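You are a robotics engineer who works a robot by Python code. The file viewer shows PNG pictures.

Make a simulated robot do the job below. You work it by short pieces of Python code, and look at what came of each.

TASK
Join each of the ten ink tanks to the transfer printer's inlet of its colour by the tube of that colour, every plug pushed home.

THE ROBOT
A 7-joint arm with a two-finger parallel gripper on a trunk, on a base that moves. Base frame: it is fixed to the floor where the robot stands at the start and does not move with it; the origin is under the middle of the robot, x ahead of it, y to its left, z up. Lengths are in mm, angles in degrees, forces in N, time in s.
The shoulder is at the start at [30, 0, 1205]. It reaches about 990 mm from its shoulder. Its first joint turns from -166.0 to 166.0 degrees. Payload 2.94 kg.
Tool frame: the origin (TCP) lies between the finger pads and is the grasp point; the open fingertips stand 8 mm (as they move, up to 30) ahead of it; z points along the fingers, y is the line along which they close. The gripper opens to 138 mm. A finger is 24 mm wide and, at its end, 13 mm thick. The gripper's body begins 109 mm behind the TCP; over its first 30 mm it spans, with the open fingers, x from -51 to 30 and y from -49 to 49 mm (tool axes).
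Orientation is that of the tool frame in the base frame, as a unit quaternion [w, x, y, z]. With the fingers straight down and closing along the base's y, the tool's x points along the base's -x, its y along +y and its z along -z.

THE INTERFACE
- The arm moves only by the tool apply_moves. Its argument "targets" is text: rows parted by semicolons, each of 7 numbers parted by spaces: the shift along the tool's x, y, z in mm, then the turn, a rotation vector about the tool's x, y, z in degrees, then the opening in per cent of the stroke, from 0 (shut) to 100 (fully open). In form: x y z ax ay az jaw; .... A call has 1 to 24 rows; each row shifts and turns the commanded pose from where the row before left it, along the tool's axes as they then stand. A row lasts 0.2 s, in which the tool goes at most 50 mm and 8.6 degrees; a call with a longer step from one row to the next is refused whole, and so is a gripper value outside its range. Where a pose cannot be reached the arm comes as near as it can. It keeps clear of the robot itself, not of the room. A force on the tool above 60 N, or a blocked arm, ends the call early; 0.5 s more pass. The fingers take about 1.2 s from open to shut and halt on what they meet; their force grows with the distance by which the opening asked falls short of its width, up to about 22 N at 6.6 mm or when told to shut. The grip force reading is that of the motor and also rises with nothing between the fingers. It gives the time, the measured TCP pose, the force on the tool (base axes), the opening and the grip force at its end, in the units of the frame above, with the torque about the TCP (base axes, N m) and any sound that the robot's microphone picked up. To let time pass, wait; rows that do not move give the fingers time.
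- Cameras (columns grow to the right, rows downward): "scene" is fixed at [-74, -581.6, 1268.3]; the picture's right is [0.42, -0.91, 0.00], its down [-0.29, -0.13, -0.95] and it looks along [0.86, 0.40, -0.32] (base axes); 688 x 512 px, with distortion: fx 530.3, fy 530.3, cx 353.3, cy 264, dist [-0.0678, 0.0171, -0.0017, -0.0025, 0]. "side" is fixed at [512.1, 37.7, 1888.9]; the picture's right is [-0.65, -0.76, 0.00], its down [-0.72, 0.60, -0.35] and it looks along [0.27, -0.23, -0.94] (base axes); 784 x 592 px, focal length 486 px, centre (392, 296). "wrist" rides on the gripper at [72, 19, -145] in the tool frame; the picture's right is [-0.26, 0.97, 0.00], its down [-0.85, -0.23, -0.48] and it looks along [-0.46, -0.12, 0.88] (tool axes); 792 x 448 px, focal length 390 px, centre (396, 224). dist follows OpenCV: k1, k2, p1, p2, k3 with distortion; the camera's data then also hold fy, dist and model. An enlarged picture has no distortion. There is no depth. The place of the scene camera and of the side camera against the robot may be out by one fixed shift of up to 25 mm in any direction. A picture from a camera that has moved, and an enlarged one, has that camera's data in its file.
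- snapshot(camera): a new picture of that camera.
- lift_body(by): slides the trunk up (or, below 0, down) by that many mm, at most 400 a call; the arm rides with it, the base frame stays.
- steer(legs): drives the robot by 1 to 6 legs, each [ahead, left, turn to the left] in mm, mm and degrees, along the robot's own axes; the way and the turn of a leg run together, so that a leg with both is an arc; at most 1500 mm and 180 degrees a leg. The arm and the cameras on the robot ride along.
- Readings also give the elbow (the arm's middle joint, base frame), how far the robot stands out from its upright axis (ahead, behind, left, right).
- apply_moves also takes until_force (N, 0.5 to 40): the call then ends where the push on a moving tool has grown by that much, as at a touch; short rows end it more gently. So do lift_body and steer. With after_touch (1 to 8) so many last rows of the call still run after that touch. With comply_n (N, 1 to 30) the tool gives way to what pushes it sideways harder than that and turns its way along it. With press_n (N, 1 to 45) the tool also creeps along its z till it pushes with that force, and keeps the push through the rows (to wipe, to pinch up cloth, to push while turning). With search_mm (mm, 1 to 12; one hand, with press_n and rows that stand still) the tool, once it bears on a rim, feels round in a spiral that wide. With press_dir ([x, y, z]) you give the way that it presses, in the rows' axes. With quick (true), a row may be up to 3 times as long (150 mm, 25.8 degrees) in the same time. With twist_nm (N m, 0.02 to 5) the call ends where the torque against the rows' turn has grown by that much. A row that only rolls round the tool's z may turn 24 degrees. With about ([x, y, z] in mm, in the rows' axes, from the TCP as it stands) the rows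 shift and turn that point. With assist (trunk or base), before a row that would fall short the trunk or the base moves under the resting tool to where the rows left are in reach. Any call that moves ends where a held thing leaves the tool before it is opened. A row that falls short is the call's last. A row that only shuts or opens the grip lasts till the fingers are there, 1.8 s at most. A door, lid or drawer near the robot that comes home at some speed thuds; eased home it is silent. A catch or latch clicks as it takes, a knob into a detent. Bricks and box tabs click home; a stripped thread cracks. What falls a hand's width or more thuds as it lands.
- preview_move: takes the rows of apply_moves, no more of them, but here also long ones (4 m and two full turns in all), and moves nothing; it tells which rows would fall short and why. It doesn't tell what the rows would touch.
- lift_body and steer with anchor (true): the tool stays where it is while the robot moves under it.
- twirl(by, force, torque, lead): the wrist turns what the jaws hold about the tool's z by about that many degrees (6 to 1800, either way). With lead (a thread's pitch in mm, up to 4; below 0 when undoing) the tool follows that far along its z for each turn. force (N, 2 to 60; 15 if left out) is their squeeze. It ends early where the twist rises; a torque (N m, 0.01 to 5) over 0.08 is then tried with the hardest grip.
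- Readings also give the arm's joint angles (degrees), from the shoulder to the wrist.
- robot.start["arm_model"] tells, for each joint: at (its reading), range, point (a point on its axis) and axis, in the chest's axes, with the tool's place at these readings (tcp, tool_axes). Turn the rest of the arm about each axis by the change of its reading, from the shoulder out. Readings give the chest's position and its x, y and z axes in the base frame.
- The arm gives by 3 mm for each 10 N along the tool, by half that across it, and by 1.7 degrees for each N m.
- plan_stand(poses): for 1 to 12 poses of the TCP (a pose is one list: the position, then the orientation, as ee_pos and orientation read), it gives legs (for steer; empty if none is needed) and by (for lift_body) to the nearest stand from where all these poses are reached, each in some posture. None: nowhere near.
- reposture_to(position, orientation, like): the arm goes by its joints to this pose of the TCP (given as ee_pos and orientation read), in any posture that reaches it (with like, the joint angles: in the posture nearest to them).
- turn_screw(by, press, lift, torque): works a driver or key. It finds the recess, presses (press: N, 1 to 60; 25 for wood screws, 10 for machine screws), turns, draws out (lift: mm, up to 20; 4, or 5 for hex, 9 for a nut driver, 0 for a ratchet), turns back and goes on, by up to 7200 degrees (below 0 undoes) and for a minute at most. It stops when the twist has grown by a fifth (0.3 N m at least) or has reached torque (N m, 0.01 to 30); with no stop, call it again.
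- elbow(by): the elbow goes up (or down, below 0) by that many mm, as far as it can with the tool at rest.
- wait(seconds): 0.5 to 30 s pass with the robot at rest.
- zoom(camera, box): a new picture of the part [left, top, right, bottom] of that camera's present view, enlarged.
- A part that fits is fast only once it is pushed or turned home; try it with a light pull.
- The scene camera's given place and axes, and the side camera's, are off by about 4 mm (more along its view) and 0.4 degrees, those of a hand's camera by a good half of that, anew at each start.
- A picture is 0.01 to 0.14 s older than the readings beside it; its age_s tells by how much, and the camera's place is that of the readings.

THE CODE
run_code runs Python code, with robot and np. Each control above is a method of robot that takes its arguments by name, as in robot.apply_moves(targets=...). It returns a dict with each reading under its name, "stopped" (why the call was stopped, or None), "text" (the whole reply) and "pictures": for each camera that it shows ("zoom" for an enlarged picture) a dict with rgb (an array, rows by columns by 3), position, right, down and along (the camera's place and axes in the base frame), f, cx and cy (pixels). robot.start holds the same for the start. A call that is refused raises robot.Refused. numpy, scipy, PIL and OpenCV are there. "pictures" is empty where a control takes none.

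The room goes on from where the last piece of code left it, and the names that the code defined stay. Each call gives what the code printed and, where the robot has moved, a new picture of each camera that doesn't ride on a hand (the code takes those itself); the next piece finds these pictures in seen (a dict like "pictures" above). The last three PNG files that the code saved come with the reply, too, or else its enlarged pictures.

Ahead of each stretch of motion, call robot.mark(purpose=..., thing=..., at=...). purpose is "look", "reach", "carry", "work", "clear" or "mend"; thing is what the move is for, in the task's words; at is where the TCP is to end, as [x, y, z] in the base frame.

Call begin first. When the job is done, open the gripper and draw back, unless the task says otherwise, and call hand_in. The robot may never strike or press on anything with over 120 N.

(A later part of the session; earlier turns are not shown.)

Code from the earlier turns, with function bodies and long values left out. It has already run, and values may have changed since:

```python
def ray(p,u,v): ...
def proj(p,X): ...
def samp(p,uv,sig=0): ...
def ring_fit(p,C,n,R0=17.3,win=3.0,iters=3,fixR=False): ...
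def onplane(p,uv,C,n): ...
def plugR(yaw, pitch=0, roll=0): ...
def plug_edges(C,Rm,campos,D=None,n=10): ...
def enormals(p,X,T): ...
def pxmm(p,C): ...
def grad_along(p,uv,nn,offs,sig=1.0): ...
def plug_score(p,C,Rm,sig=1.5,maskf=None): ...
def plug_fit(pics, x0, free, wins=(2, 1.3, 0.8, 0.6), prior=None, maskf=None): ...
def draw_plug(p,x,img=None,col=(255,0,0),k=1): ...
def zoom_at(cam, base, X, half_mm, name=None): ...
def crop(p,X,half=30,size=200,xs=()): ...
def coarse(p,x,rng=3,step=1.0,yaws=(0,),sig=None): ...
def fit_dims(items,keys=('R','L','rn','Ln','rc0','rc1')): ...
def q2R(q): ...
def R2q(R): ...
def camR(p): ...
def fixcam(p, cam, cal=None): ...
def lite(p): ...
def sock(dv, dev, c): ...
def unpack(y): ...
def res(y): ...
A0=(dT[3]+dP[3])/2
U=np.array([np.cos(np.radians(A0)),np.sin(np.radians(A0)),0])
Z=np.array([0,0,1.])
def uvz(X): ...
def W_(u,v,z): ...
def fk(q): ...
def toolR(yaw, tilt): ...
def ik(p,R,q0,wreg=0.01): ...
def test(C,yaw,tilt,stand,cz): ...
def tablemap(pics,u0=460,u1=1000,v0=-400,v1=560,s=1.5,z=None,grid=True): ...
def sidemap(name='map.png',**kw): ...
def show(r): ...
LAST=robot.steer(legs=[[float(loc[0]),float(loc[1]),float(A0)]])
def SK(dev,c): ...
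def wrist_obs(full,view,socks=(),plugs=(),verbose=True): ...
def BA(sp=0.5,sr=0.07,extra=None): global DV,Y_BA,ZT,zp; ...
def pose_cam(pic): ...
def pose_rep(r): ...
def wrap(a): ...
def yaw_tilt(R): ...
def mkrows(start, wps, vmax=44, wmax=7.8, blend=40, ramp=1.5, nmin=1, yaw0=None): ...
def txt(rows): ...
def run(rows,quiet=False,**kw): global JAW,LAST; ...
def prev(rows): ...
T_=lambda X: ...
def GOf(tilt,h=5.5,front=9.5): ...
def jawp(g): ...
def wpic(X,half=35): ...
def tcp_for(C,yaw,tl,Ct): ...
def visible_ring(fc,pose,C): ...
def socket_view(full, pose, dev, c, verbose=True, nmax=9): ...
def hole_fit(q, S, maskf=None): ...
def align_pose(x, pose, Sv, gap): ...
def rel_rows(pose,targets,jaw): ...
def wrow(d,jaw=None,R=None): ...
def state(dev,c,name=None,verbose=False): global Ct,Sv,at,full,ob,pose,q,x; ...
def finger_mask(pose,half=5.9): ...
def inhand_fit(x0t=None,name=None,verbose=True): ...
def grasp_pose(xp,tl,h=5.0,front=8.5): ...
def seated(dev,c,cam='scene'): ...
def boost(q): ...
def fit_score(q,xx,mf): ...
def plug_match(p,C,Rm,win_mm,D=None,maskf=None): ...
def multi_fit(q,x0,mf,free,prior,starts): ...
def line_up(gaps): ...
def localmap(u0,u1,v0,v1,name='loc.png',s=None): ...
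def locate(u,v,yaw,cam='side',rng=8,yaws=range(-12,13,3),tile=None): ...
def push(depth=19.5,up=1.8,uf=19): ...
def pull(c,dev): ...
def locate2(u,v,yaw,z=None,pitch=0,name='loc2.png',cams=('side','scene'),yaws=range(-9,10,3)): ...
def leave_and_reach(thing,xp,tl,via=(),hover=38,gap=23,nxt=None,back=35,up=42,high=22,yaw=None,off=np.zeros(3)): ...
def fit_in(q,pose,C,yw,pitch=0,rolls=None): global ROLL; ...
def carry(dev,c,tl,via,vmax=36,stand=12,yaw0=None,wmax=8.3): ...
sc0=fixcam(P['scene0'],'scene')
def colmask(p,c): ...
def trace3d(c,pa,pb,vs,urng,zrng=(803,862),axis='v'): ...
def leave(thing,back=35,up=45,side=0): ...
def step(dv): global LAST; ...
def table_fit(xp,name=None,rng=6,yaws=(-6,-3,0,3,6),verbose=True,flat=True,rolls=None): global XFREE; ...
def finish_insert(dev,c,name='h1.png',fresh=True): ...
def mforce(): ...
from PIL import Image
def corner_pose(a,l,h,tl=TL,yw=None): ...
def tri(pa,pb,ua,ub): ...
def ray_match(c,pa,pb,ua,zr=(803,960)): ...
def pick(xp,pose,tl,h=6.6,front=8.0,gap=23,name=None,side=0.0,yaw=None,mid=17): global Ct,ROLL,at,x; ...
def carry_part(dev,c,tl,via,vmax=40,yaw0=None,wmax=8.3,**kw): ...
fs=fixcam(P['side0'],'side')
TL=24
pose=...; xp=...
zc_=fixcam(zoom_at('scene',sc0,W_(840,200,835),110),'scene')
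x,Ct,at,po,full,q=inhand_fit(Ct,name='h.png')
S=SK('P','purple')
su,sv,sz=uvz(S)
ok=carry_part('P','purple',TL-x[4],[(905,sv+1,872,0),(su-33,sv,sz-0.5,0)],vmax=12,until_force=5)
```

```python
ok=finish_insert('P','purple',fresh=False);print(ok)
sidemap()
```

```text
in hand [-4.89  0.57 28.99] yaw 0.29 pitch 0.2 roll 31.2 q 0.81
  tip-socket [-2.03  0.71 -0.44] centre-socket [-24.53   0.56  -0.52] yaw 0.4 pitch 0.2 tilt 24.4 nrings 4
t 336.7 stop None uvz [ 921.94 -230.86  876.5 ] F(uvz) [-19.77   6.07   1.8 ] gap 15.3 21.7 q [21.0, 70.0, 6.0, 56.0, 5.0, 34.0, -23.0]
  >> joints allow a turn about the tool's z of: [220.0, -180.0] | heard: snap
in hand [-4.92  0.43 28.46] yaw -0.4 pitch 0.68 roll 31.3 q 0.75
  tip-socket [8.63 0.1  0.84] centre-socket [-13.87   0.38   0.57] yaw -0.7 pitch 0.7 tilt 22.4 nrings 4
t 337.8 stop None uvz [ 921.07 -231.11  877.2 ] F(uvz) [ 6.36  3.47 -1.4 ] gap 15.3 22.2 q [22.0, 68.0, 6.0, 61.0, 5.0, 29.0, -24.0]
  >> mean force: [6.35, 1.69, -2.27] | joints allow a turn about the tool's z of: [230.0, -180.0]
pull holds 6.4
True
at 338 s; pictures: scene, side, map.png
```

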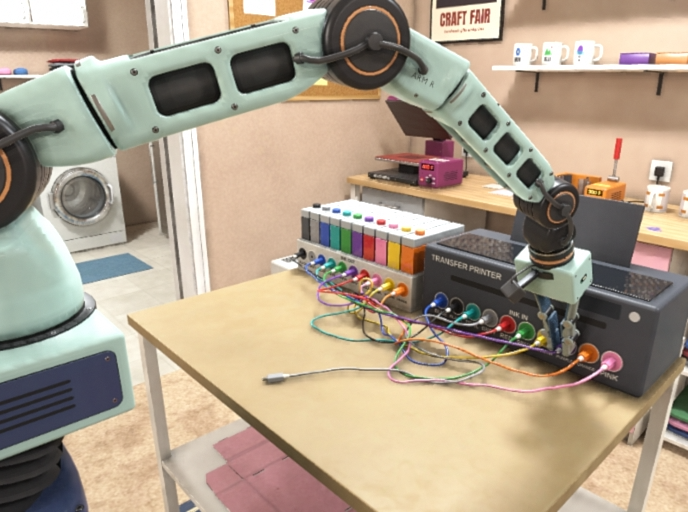

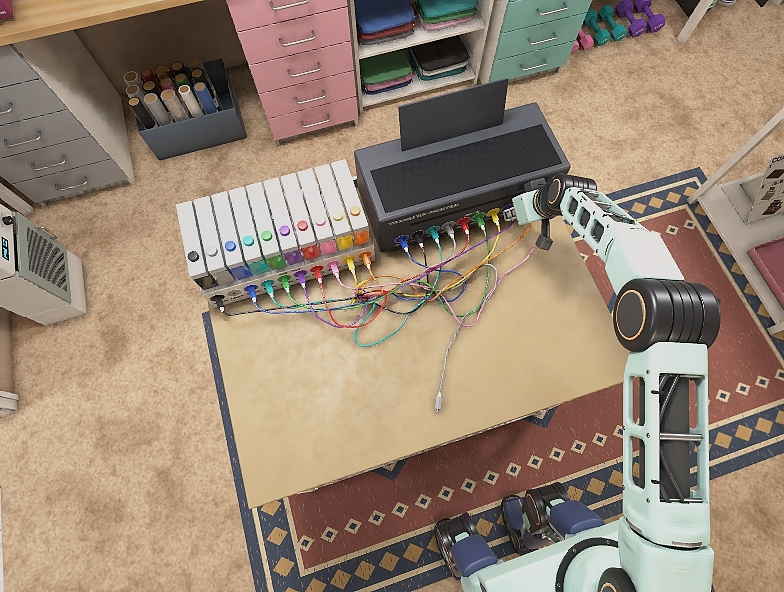

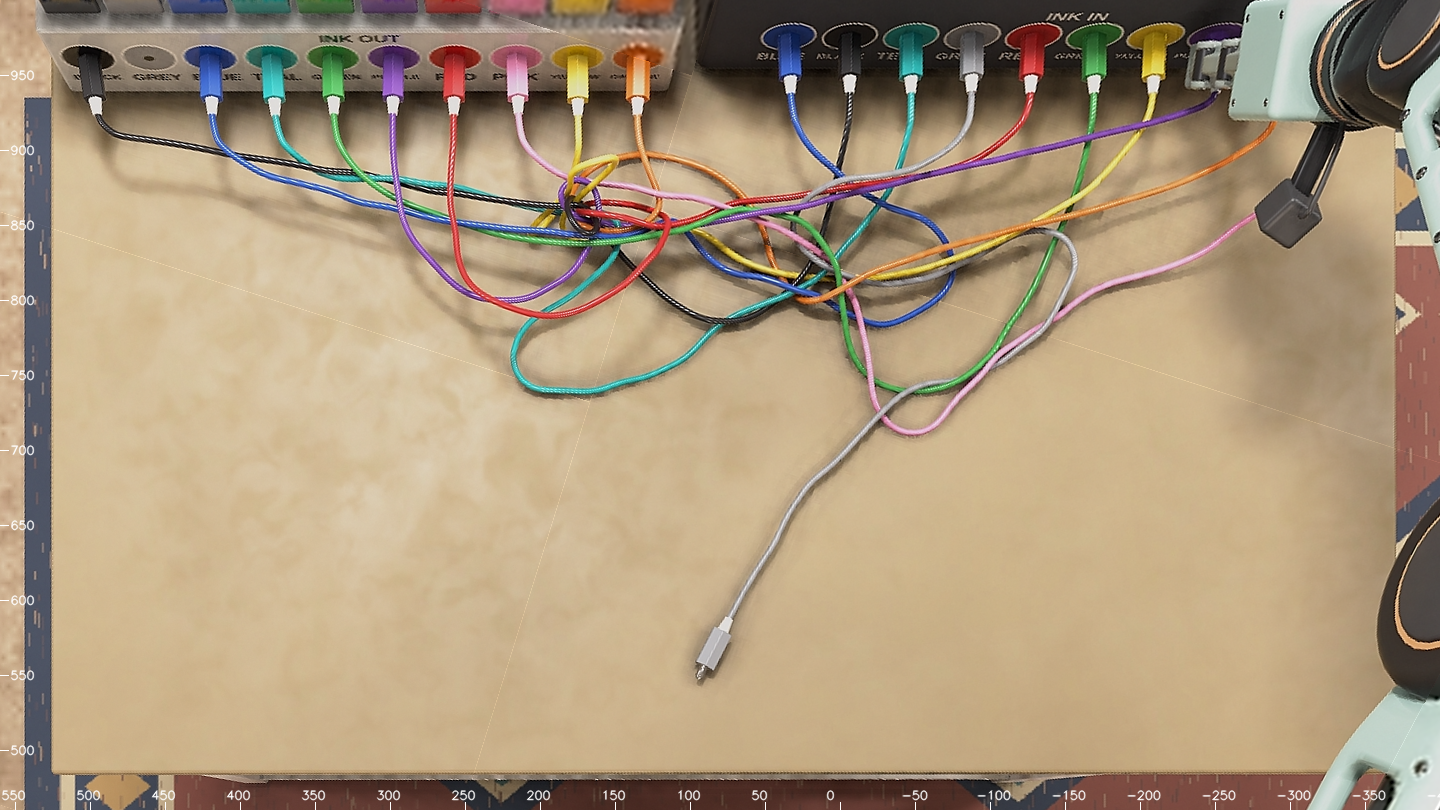

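```python
xe=locate2(568,85,152,cams=('side','scene'),name='l.png')
X0=W_(810,-40,825)
zs_=fixcam(zoom_at('side',fs,X0,100),'side');zc_=fixcam(zoom_at('scene',sc0,X0,95),'scene')
Image.fromarray(zs_['rgb']).resize((1372,1036),Image.LANCZOS).save('a.png');Image.fromarray(zc_['rgb']).resize((1376,1024),Image.LANCZOS).save('b.png')
```

```text
located [566.81  84.82 807.99] yaw 152.7 pitch -0.4 roll 31 q 0.72
at 338 s; pictures: l.png, a.png, b.png
```

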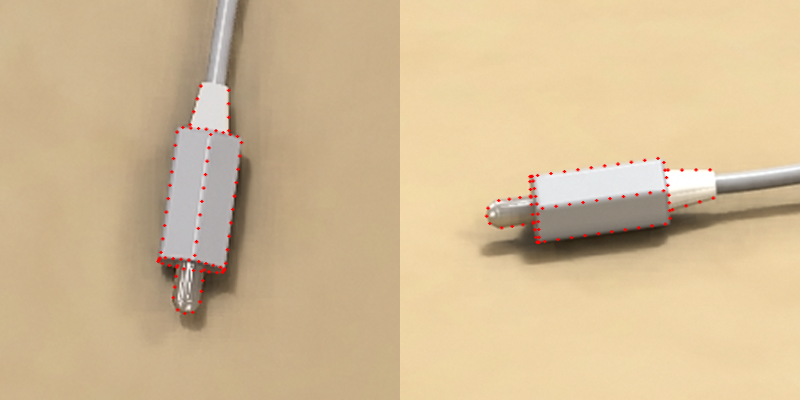

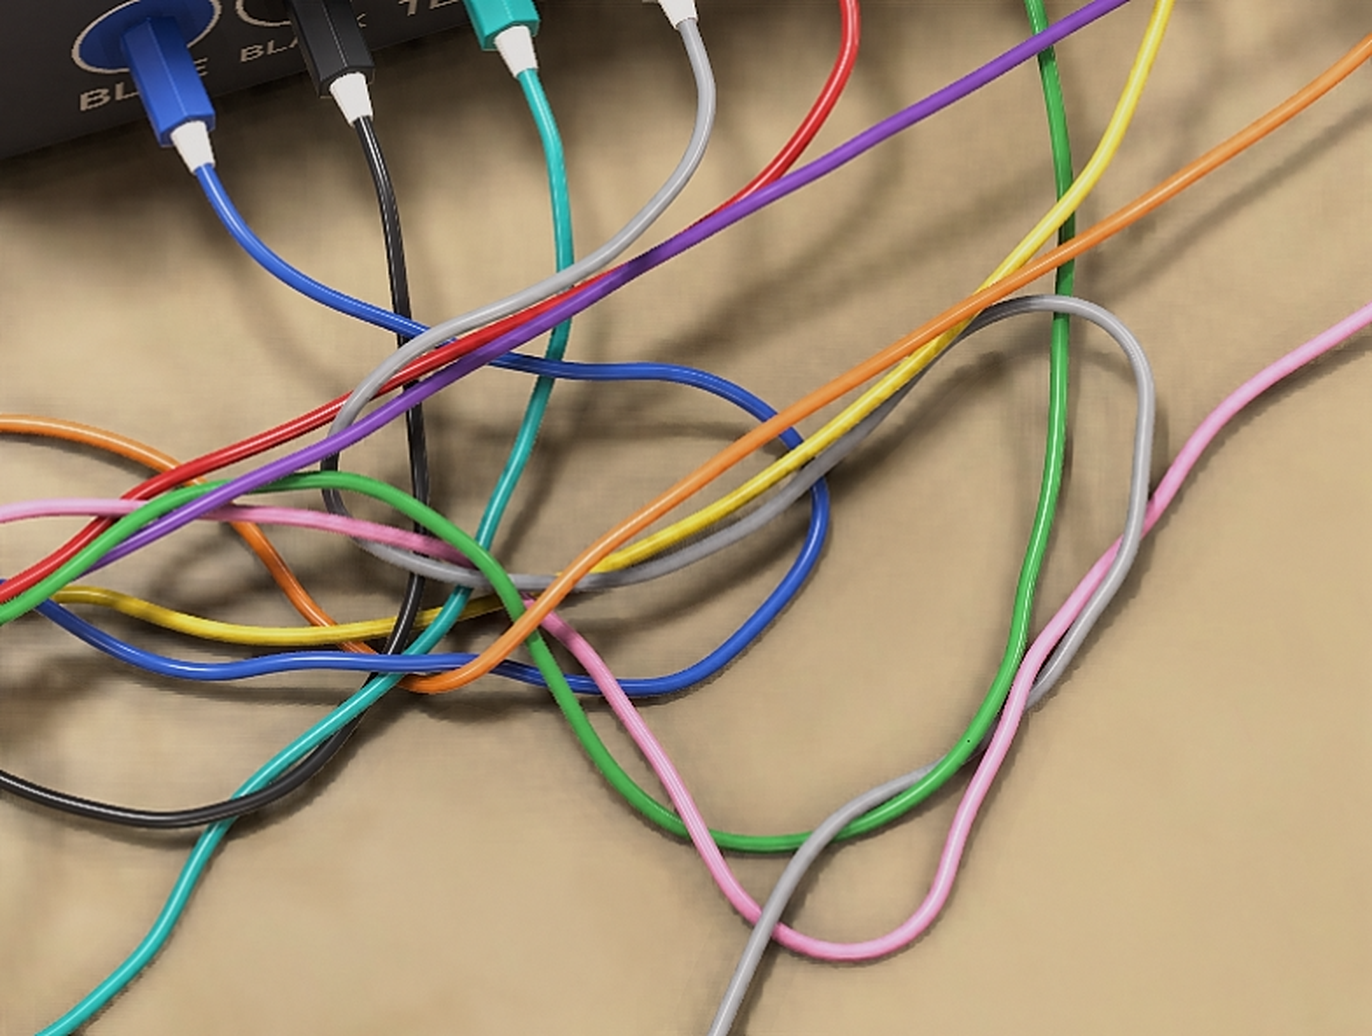

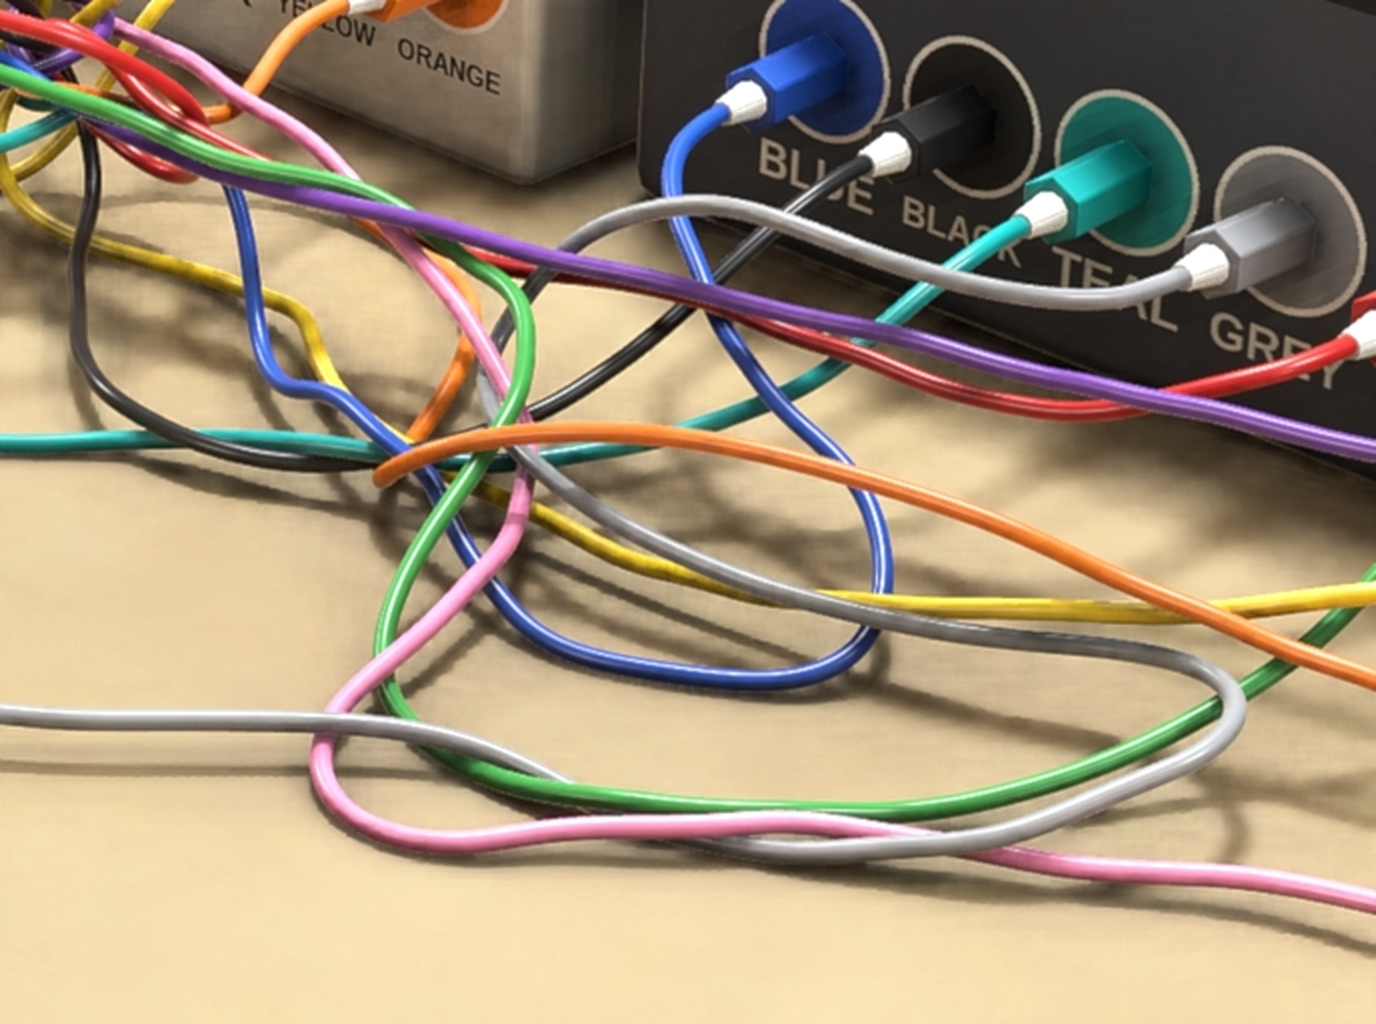

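```python
leave("purple tube plug in the printer's purple inlet",back=55,up=70)
robot.mark(purpose='reach',thing='grey tube plug (for the grey ink tank)',at=grasp_pose(xe,24,6.3,7.5).round().tolist())
step(215)
sidemap()
```

```text
t 343.1 stop None uvz [863.01 -20.41 947.7 ] F(uvz) [ 0.18  0.61 -0.5 ] gap 23.2 0.0 q [26.0, 52.0, 8.0, 79.0, 5.0, 26.0, -26.0]
chest [ 170.24  189.52 1208.4 ] [229.6, 113.2, -22.7] [716.0, 283.0, 283.0, 283.0]
at 343 s; pictures: scene, side, map.png
```

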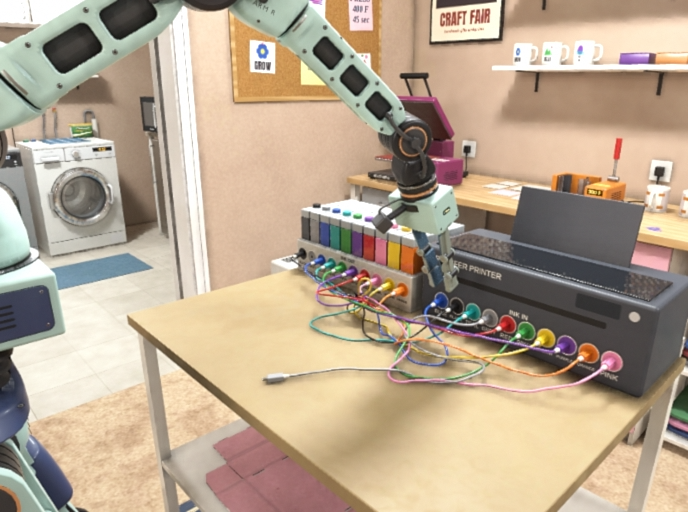

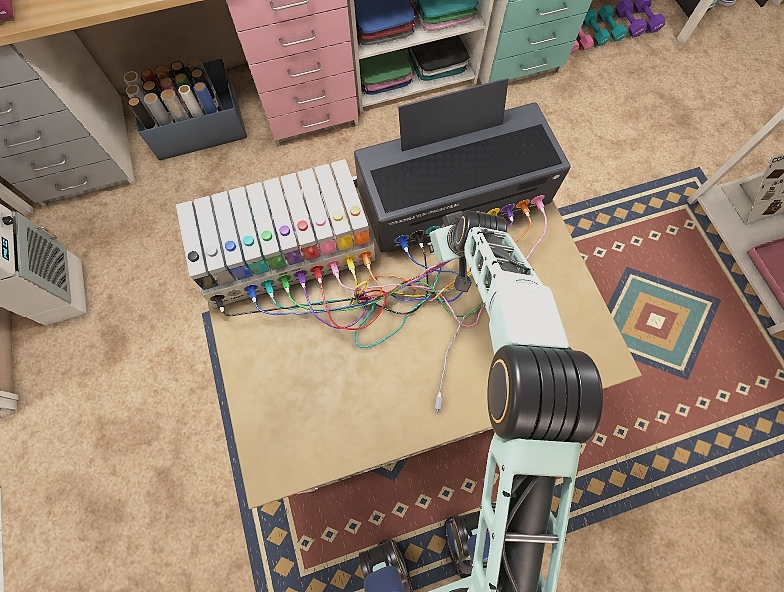

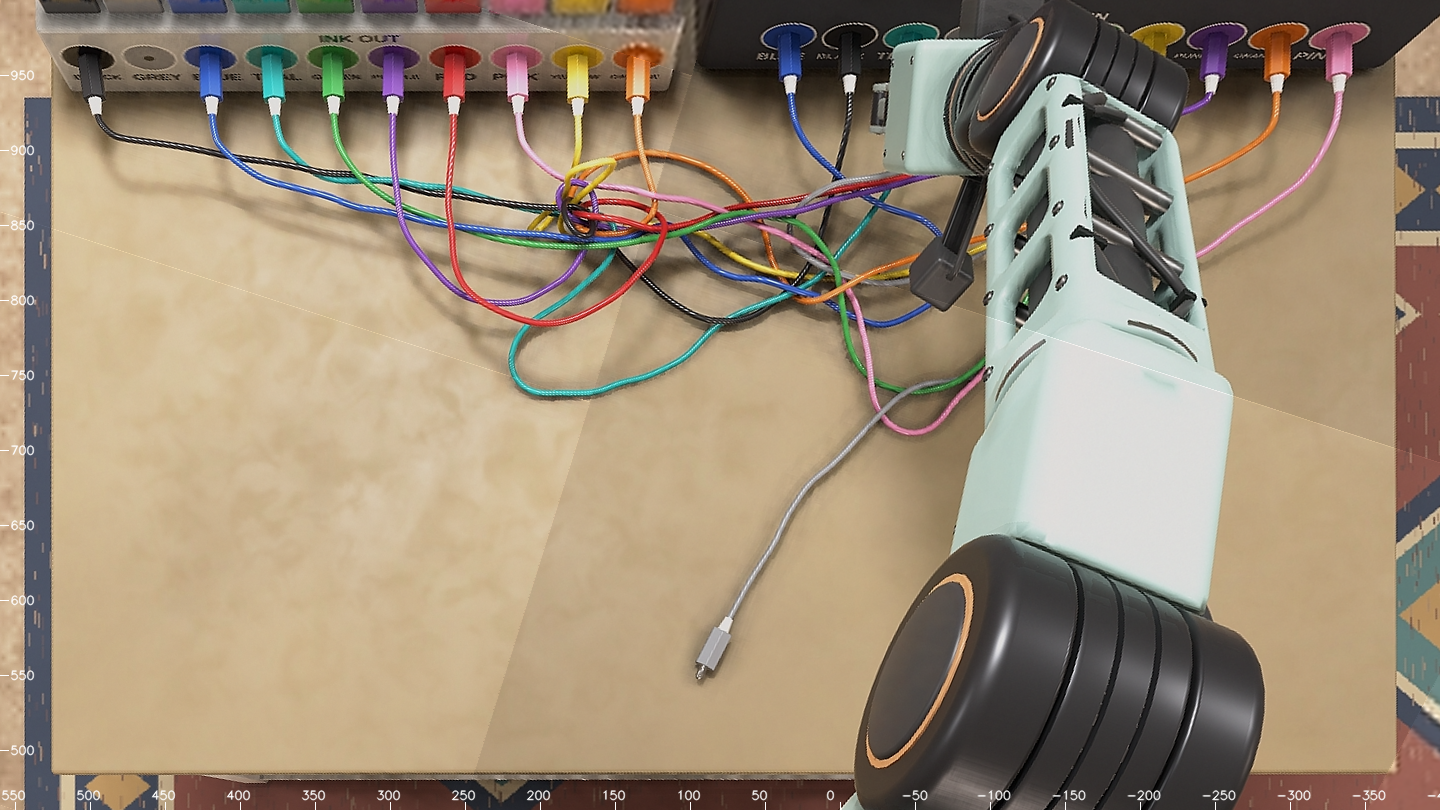

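```python
TL=24;xp=xe.copy();yw=wrap(xp[3]-A0)
p,R=pose_rep(LAST);y0,t0=yaw_tilt(R);g=grasp_pose(xp,TL,6.3,7.5);C0=GOf(TL,6.3,7.5)
wps=[(W_(700,35,940),A0+95,TL,jawp(23)),(g+58*Z,A0+yw,TL,jawp(23)),(g+34*Z,A0+yw,TL,jawp(23))]
test=wps+[(g,A0+yw,TL,0),(tcp_for(W_(700,320,880),A0+90,TL,C0),A0+90,TL,0),(tcp_for(SK('T','grey')-6*U,A0,TL,C0),A0,TL,0)]
pv=robot.preview_move(targets=txt(mkrows((p,R),test,vmax=200,wmax=25,ramp=0)))['text'];print(pv)
if pv=='every row is in reach':
    rows=mkrows((p,R),wps,blend=40,ramp=2,wmax=8.3);print(len(rows));r=run(rows)
    xp,pose,full,qq=table_fit(xp,'w.png',rng=4,yaws=(-3,0,3),rolls=(30,))
```

```text
every row is in reach
21
t 347.7 stop None uvz [579.77  76.51 866.4 ] F(uvz) [-0.55 -0.77 -0.4 ] gap 23.2 0.0 q [49.0, 62.0, 42.0, 99.0, -37.0, 61.0, -143.0]
  >> joints allow a turn about the tool's z of: [360.0, -50.0]
view shift [0. 0. 0.] 0 | plug [566.13  82.95 808.02] yaw 152.7 pitch 1.0 roll 30.4 q 0.8 | free [569.56  80.51 812.57] pitch -0.5 q 0.76
at 348 s; pictures: scene, side, w.png
```

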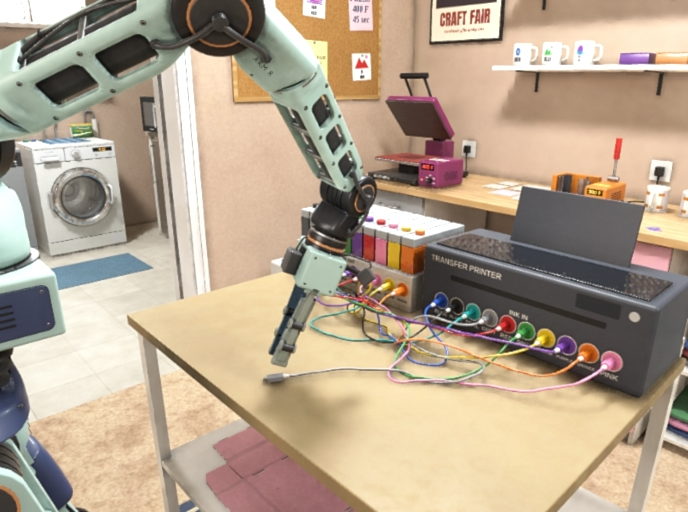

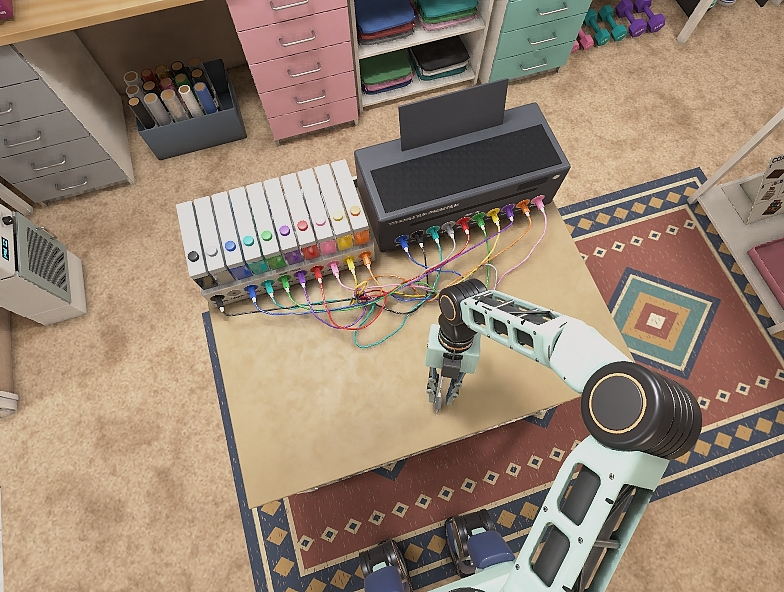

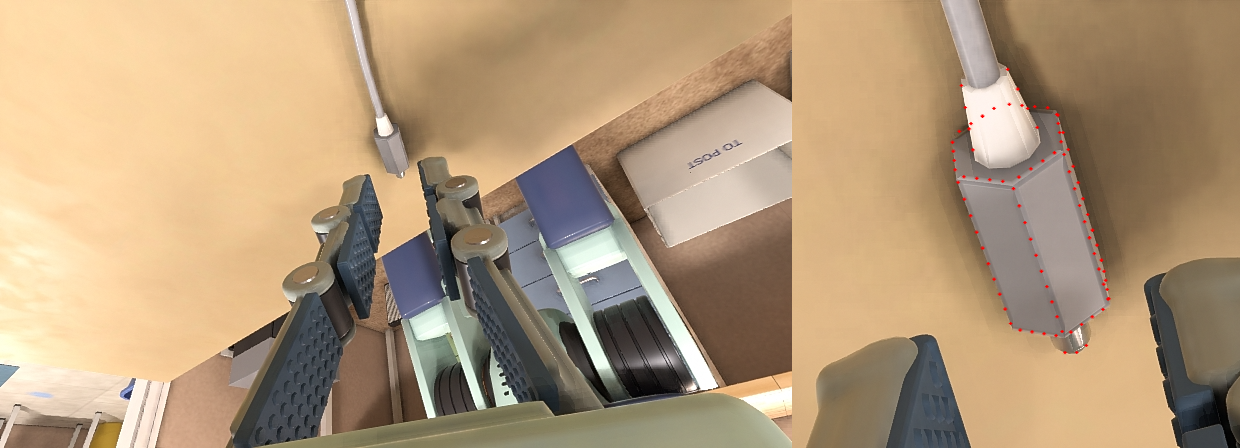

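```python
ok=pick(xp,pose,TL,h=6.2,front=7.3,name='h.png');print(ok)
if ok:
    ok=carry_part('T','grey',TL,[(570,95,838,148),(620,200,865,122),(700,300,885,98)],vmax=30,yaw0=A0+152)
    localmap(620,960,-330,200)
    zc_=fixcam(zoom_at('scene',sc0,W_(810,-20,830),110),'scene');Image.fromarray(zc_['rgb']).resize((1376,1024),Image.LANCZOS).save('b.png')
```

```text
down F [-0.08  0.19  0.1 ]
view shift [0. 0. 0.] 0 | plug [568.74  85.02 808.02] yaw 152.4 pitch -0.1 roll 30.1 q 0.9 | free [569.25  84.68 808.54] pitch -0.3 q 0.9
left to go: along -1.9 down 0.5
t 349.8 stop None uvz [581.2  75.9 833.5] F(uvz) [ 0.52 -0.22  0.1 ] gap 15.4 21.9 q [48.0, 66.0, 40.0, 97.0, -39.0, 59.0, -143.0]
  >> joints allow a turn about the tool's z of: [360.0, -40.0]
in hand [-3.73  0.43 27.08] yaw -1.04 pitch -0.53 roll 30.2 q 0.85
  h 7.2 front 7.9
True
t 352.5 stop None uvz [702.47 287.97 906.1 ] F(uvz) [-0.28 -0.11  0.  ] gap 15.4 21.9 q [31.0, 57.0, 41.0, 97.0, -15.0, 40.0, -90.0]
  >> joints allow a turn about the tool's z of: [320.0, -110.0]
at 353 s; pictures: scene, side, h.png, loc.png, b.png
```

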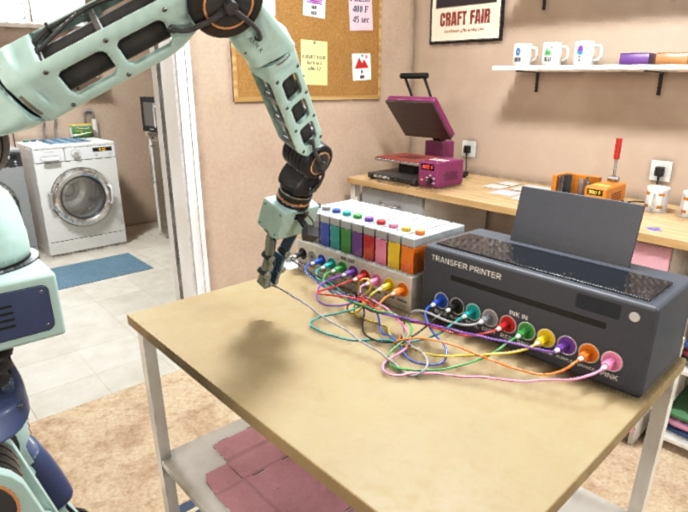

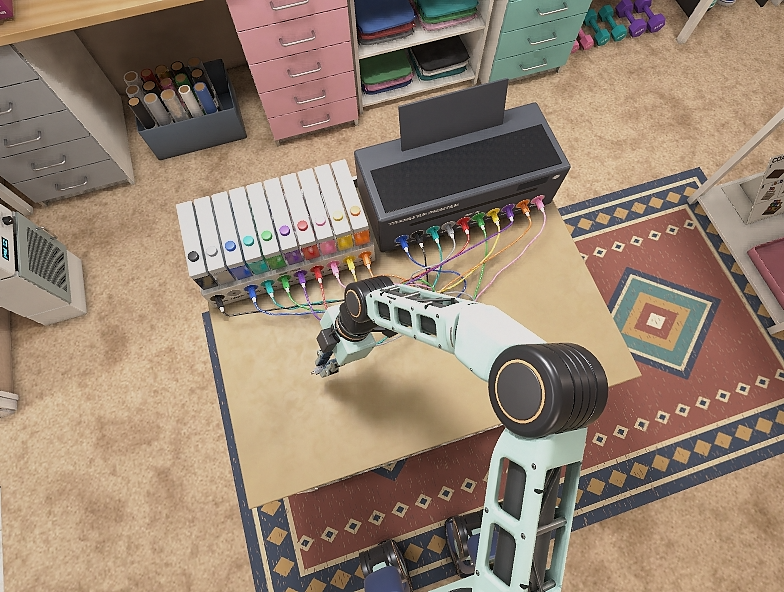

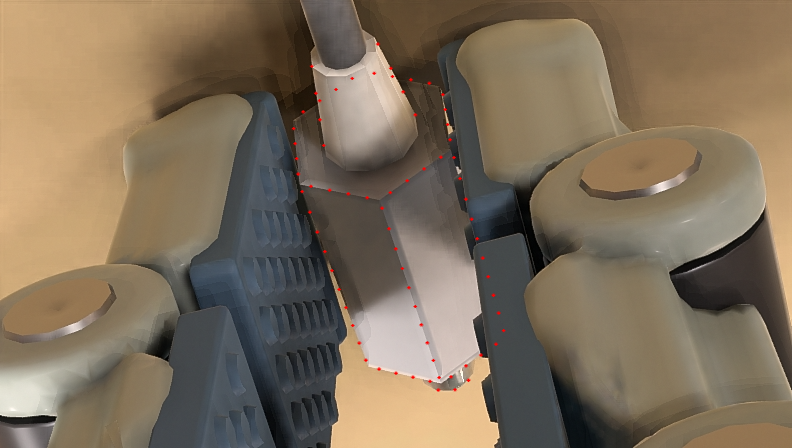

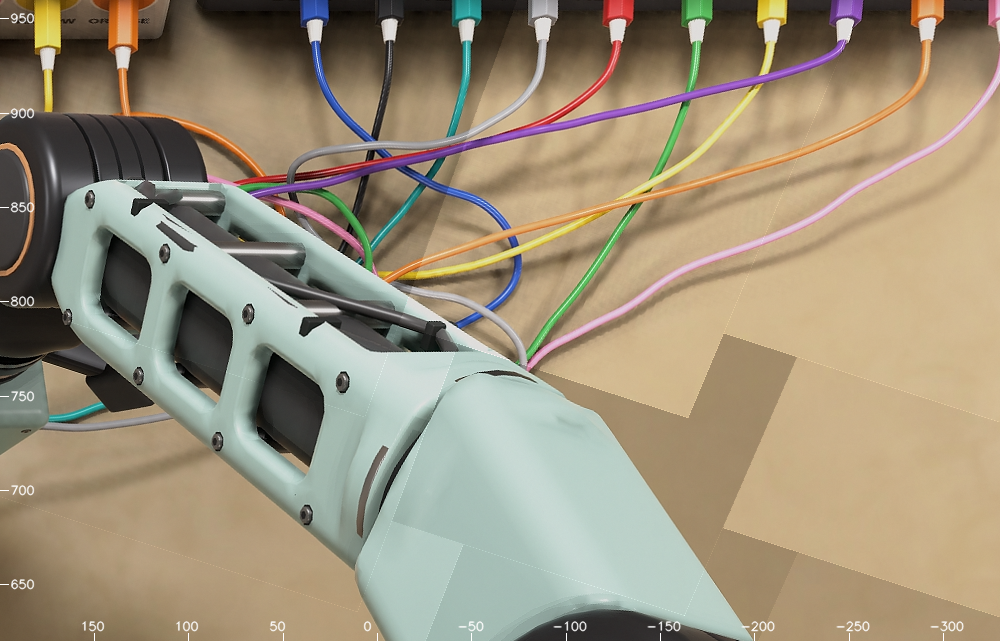

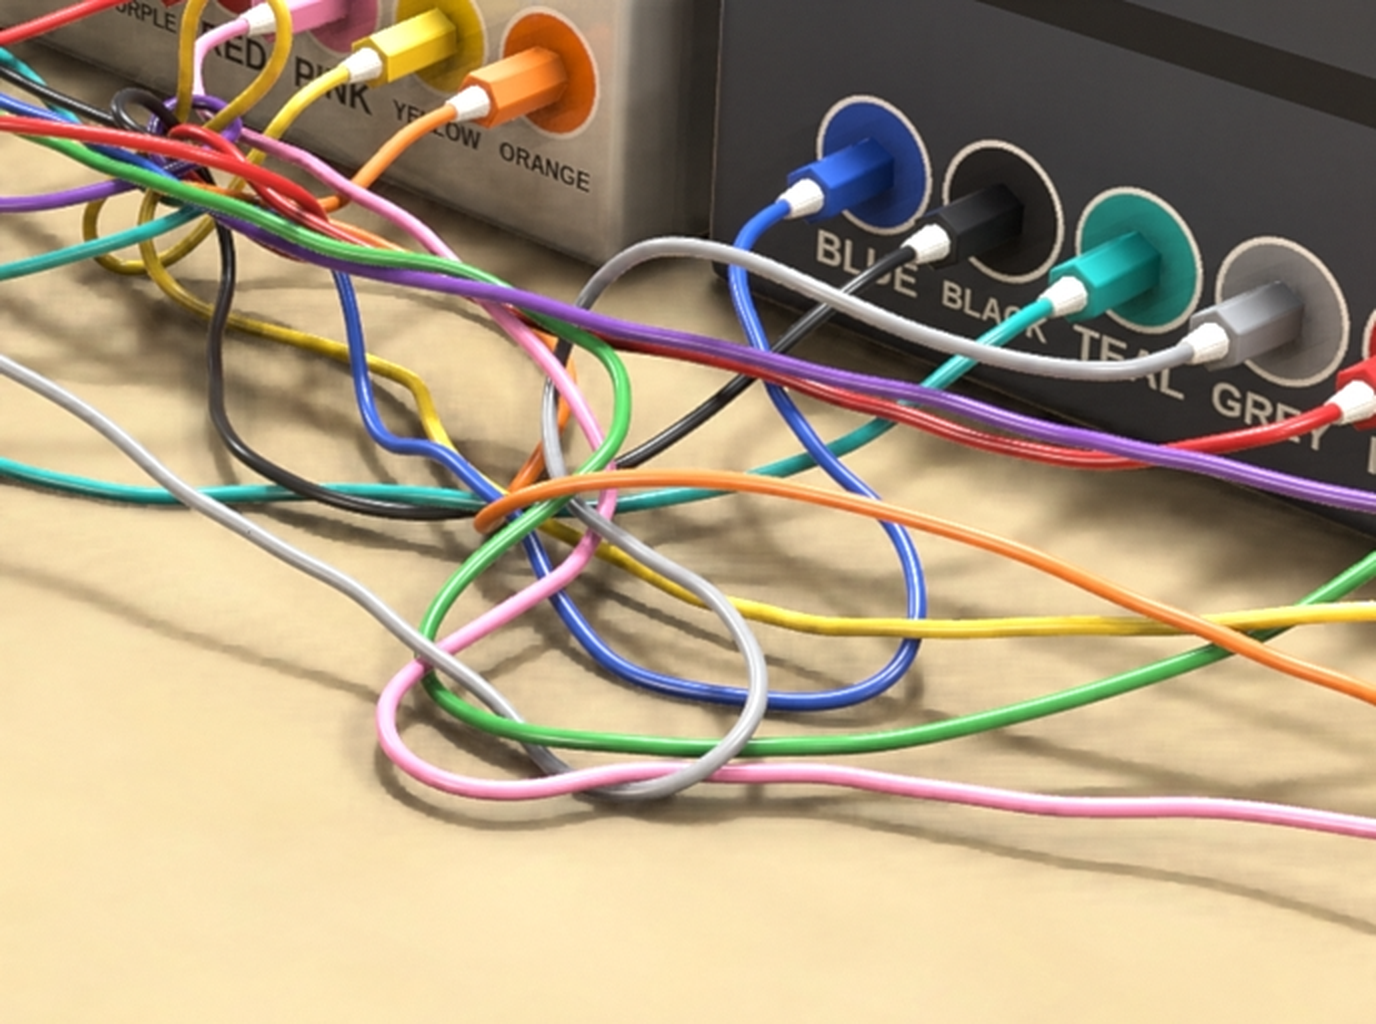

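```python
ok=carry_part('T','grey',TL,[(785,385,892,62),(865,440,888,15)],vmax=20,until_force=6)
sidemap()
zc_=fixcam(zoom_at('scene',sc0,W_(830,20,840),110),'scene');Image.fromarray(zc_['rgb']).resize((1376,1024),Image.LANCZOS).save('b.png')
Image.fromarray(robot.snapshot(camera='wrist')['pictures']['wrist']['rgb']).save('w.png')
```

```text
t 361.5 stop None uvz [849.49 436.24 911.1 ] F(uvz) [-0.86 -1.33 -0.6 ] gap 15.4 21.4 q [-27.0, 56.0, -8.0, 80.0, 9.0, 21.0, 0.0]
  >> joints allow a turn about the tool's z of: [210.0, -220.0]
at 362 s; pictures: scene, side, map.png, b.png, w.png
```

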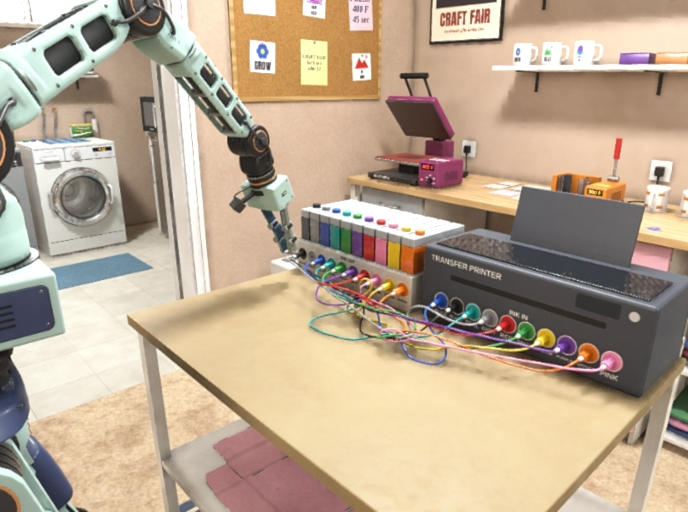

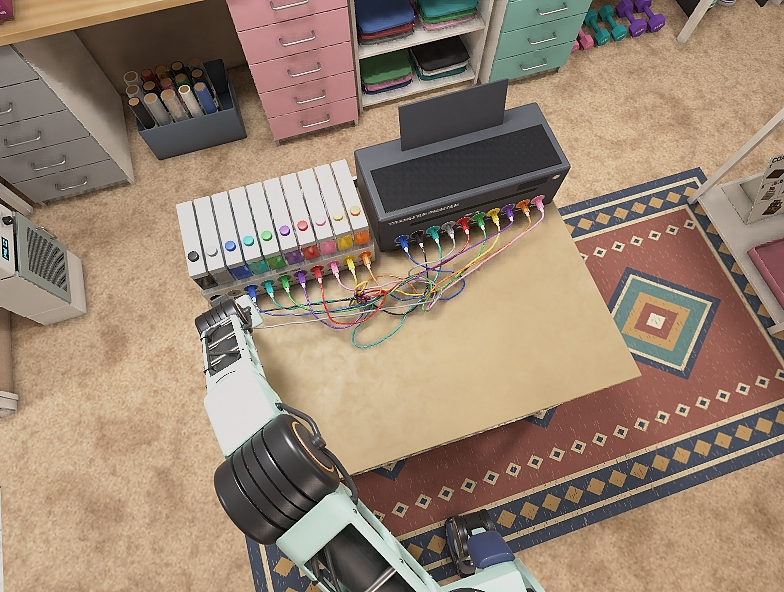

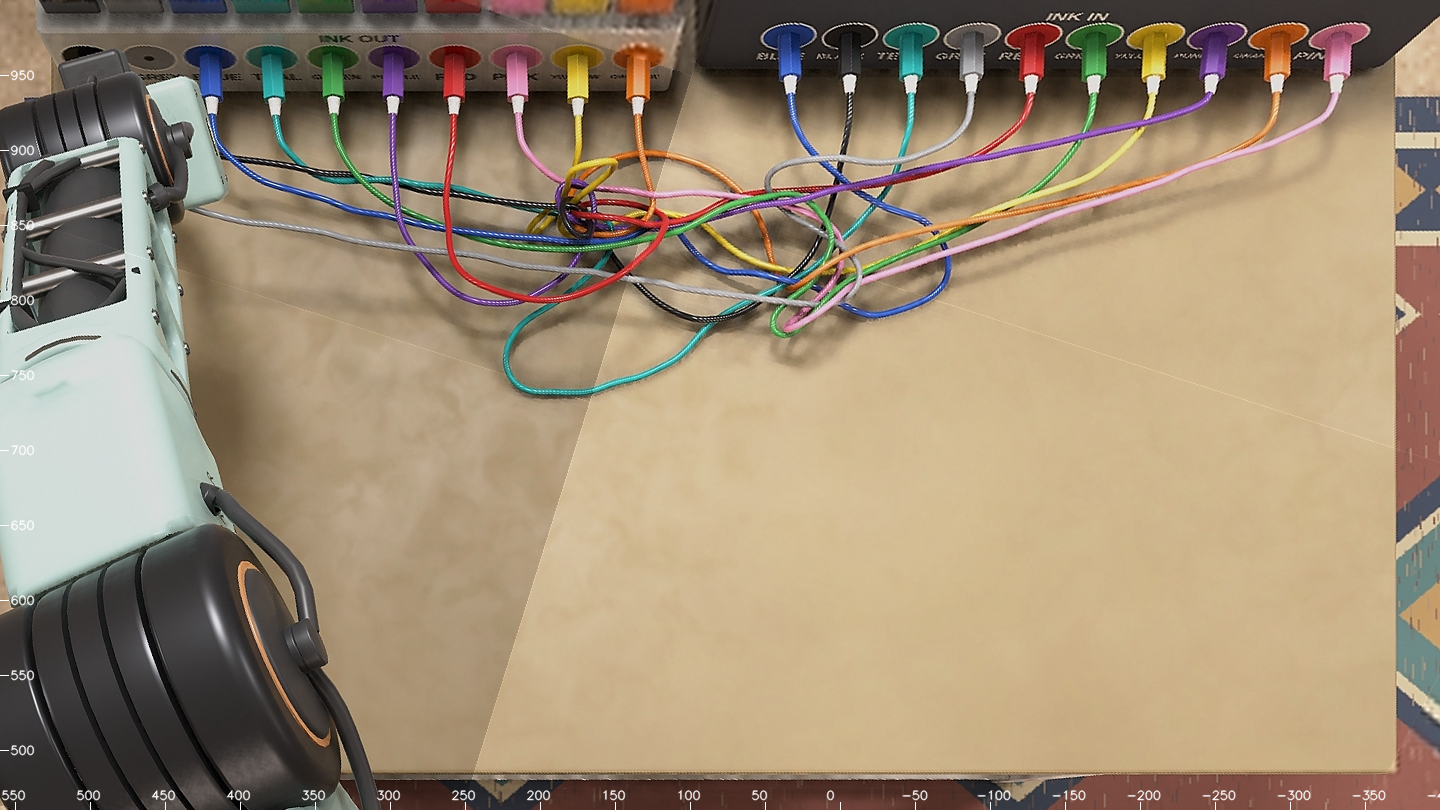

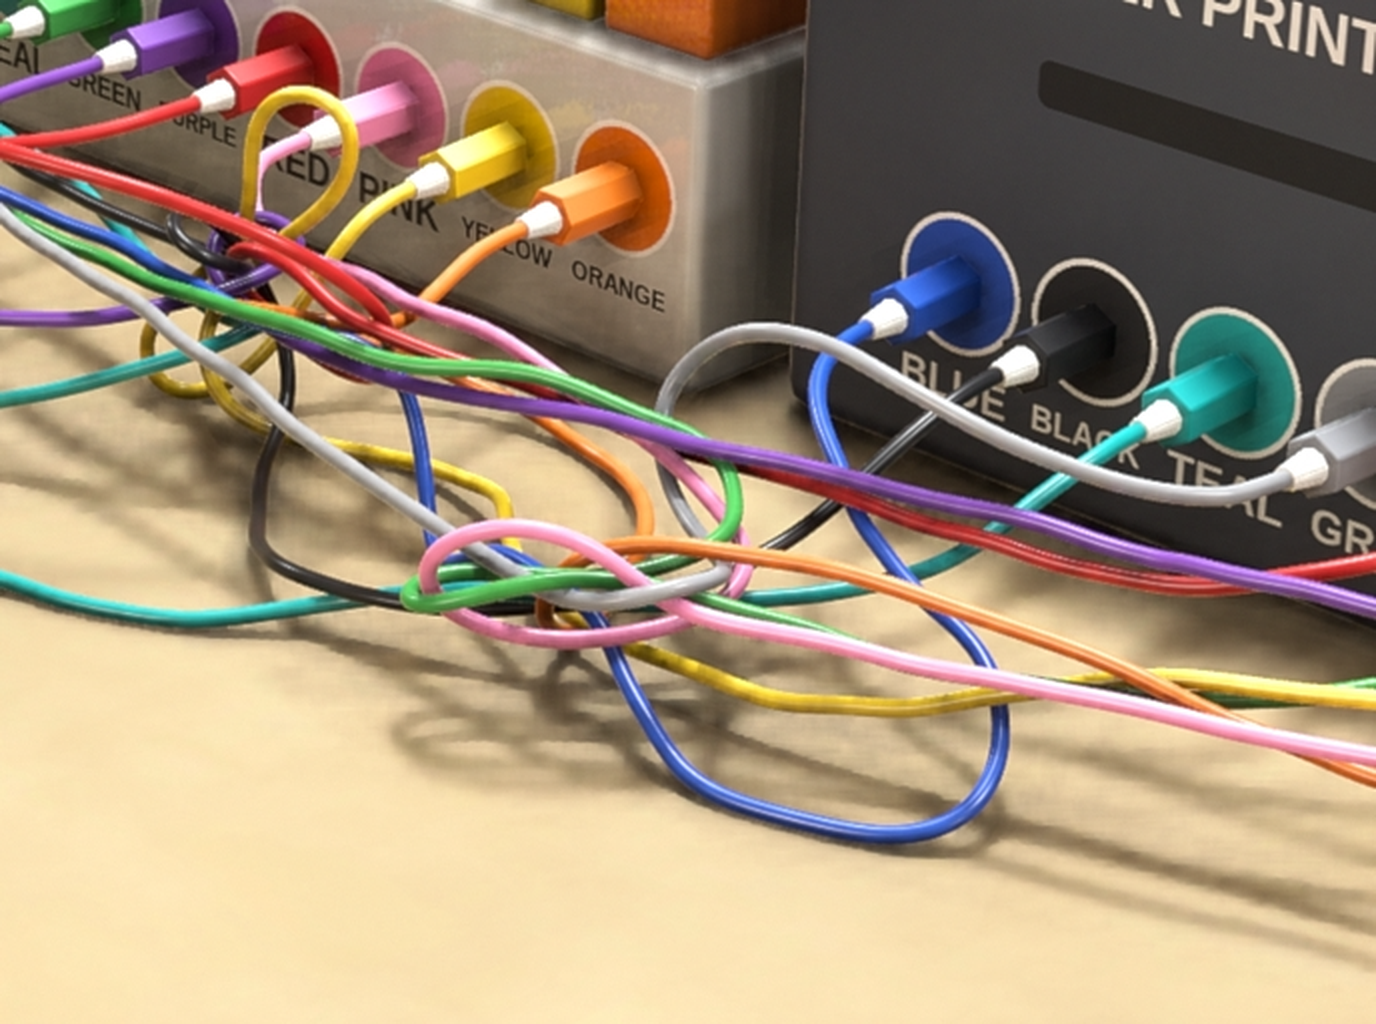

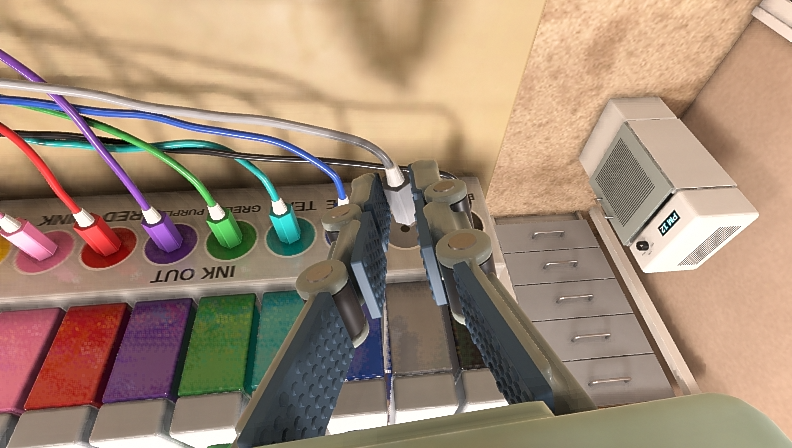

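```python
x,Ct,at,po,full,q=inhand_fit(Ct,name='h.png')
S=SK('T','grey');su,sv,sz=uvz(S);print(su,sv,sz)
ok=carry_part('T','grey',TL-x[4],[(su-36,sv,878,2),(su-29.5,sv+0.3,864,0),(su-29,sv+0.3,sz,0)],vmax=12,until_force=5)
if ok:
    e=state('T','grey','h1.png');Image.fromarray(full['rgb']).save('w.png')
zc_=fixcam(zoom_at('scene',sc0,S-30*U,50),'scene');Image.fromarray(zc_['rgb']).save('b.png')
```

```text
in hand [-3.62  0.69 26.93] yaw -0.09 pitch -0.17 roll 32.3 q 0.72
939.215927464445 450.4368537318387 851.2435236285393
t 365.0 stop None uvz [896.59 449.45 873.7 ] F(uvz) [-0.53 -1.08 -0.7 ] gap 15.4 21.8 q [-34.0, 69.0, -20.0, 62.0, 12.0, 30.0, 20.0]
  >> joints allow a turn about the tool's z of: [180.0, -230.0]
in hand [-3.47  0.78 24.91] yaw 0.07 pitch 3.0 roll 25.5 q 0.74
  tip-socket [-4.84  0.37  3.88] centre-socket [-27.31   0.47   2.7 ] yaw -0.2 pitch 3.0 tilt 24.4 nrings 4
at 365 s; pictures: scene, side, h1.png, w.png, b.png
```

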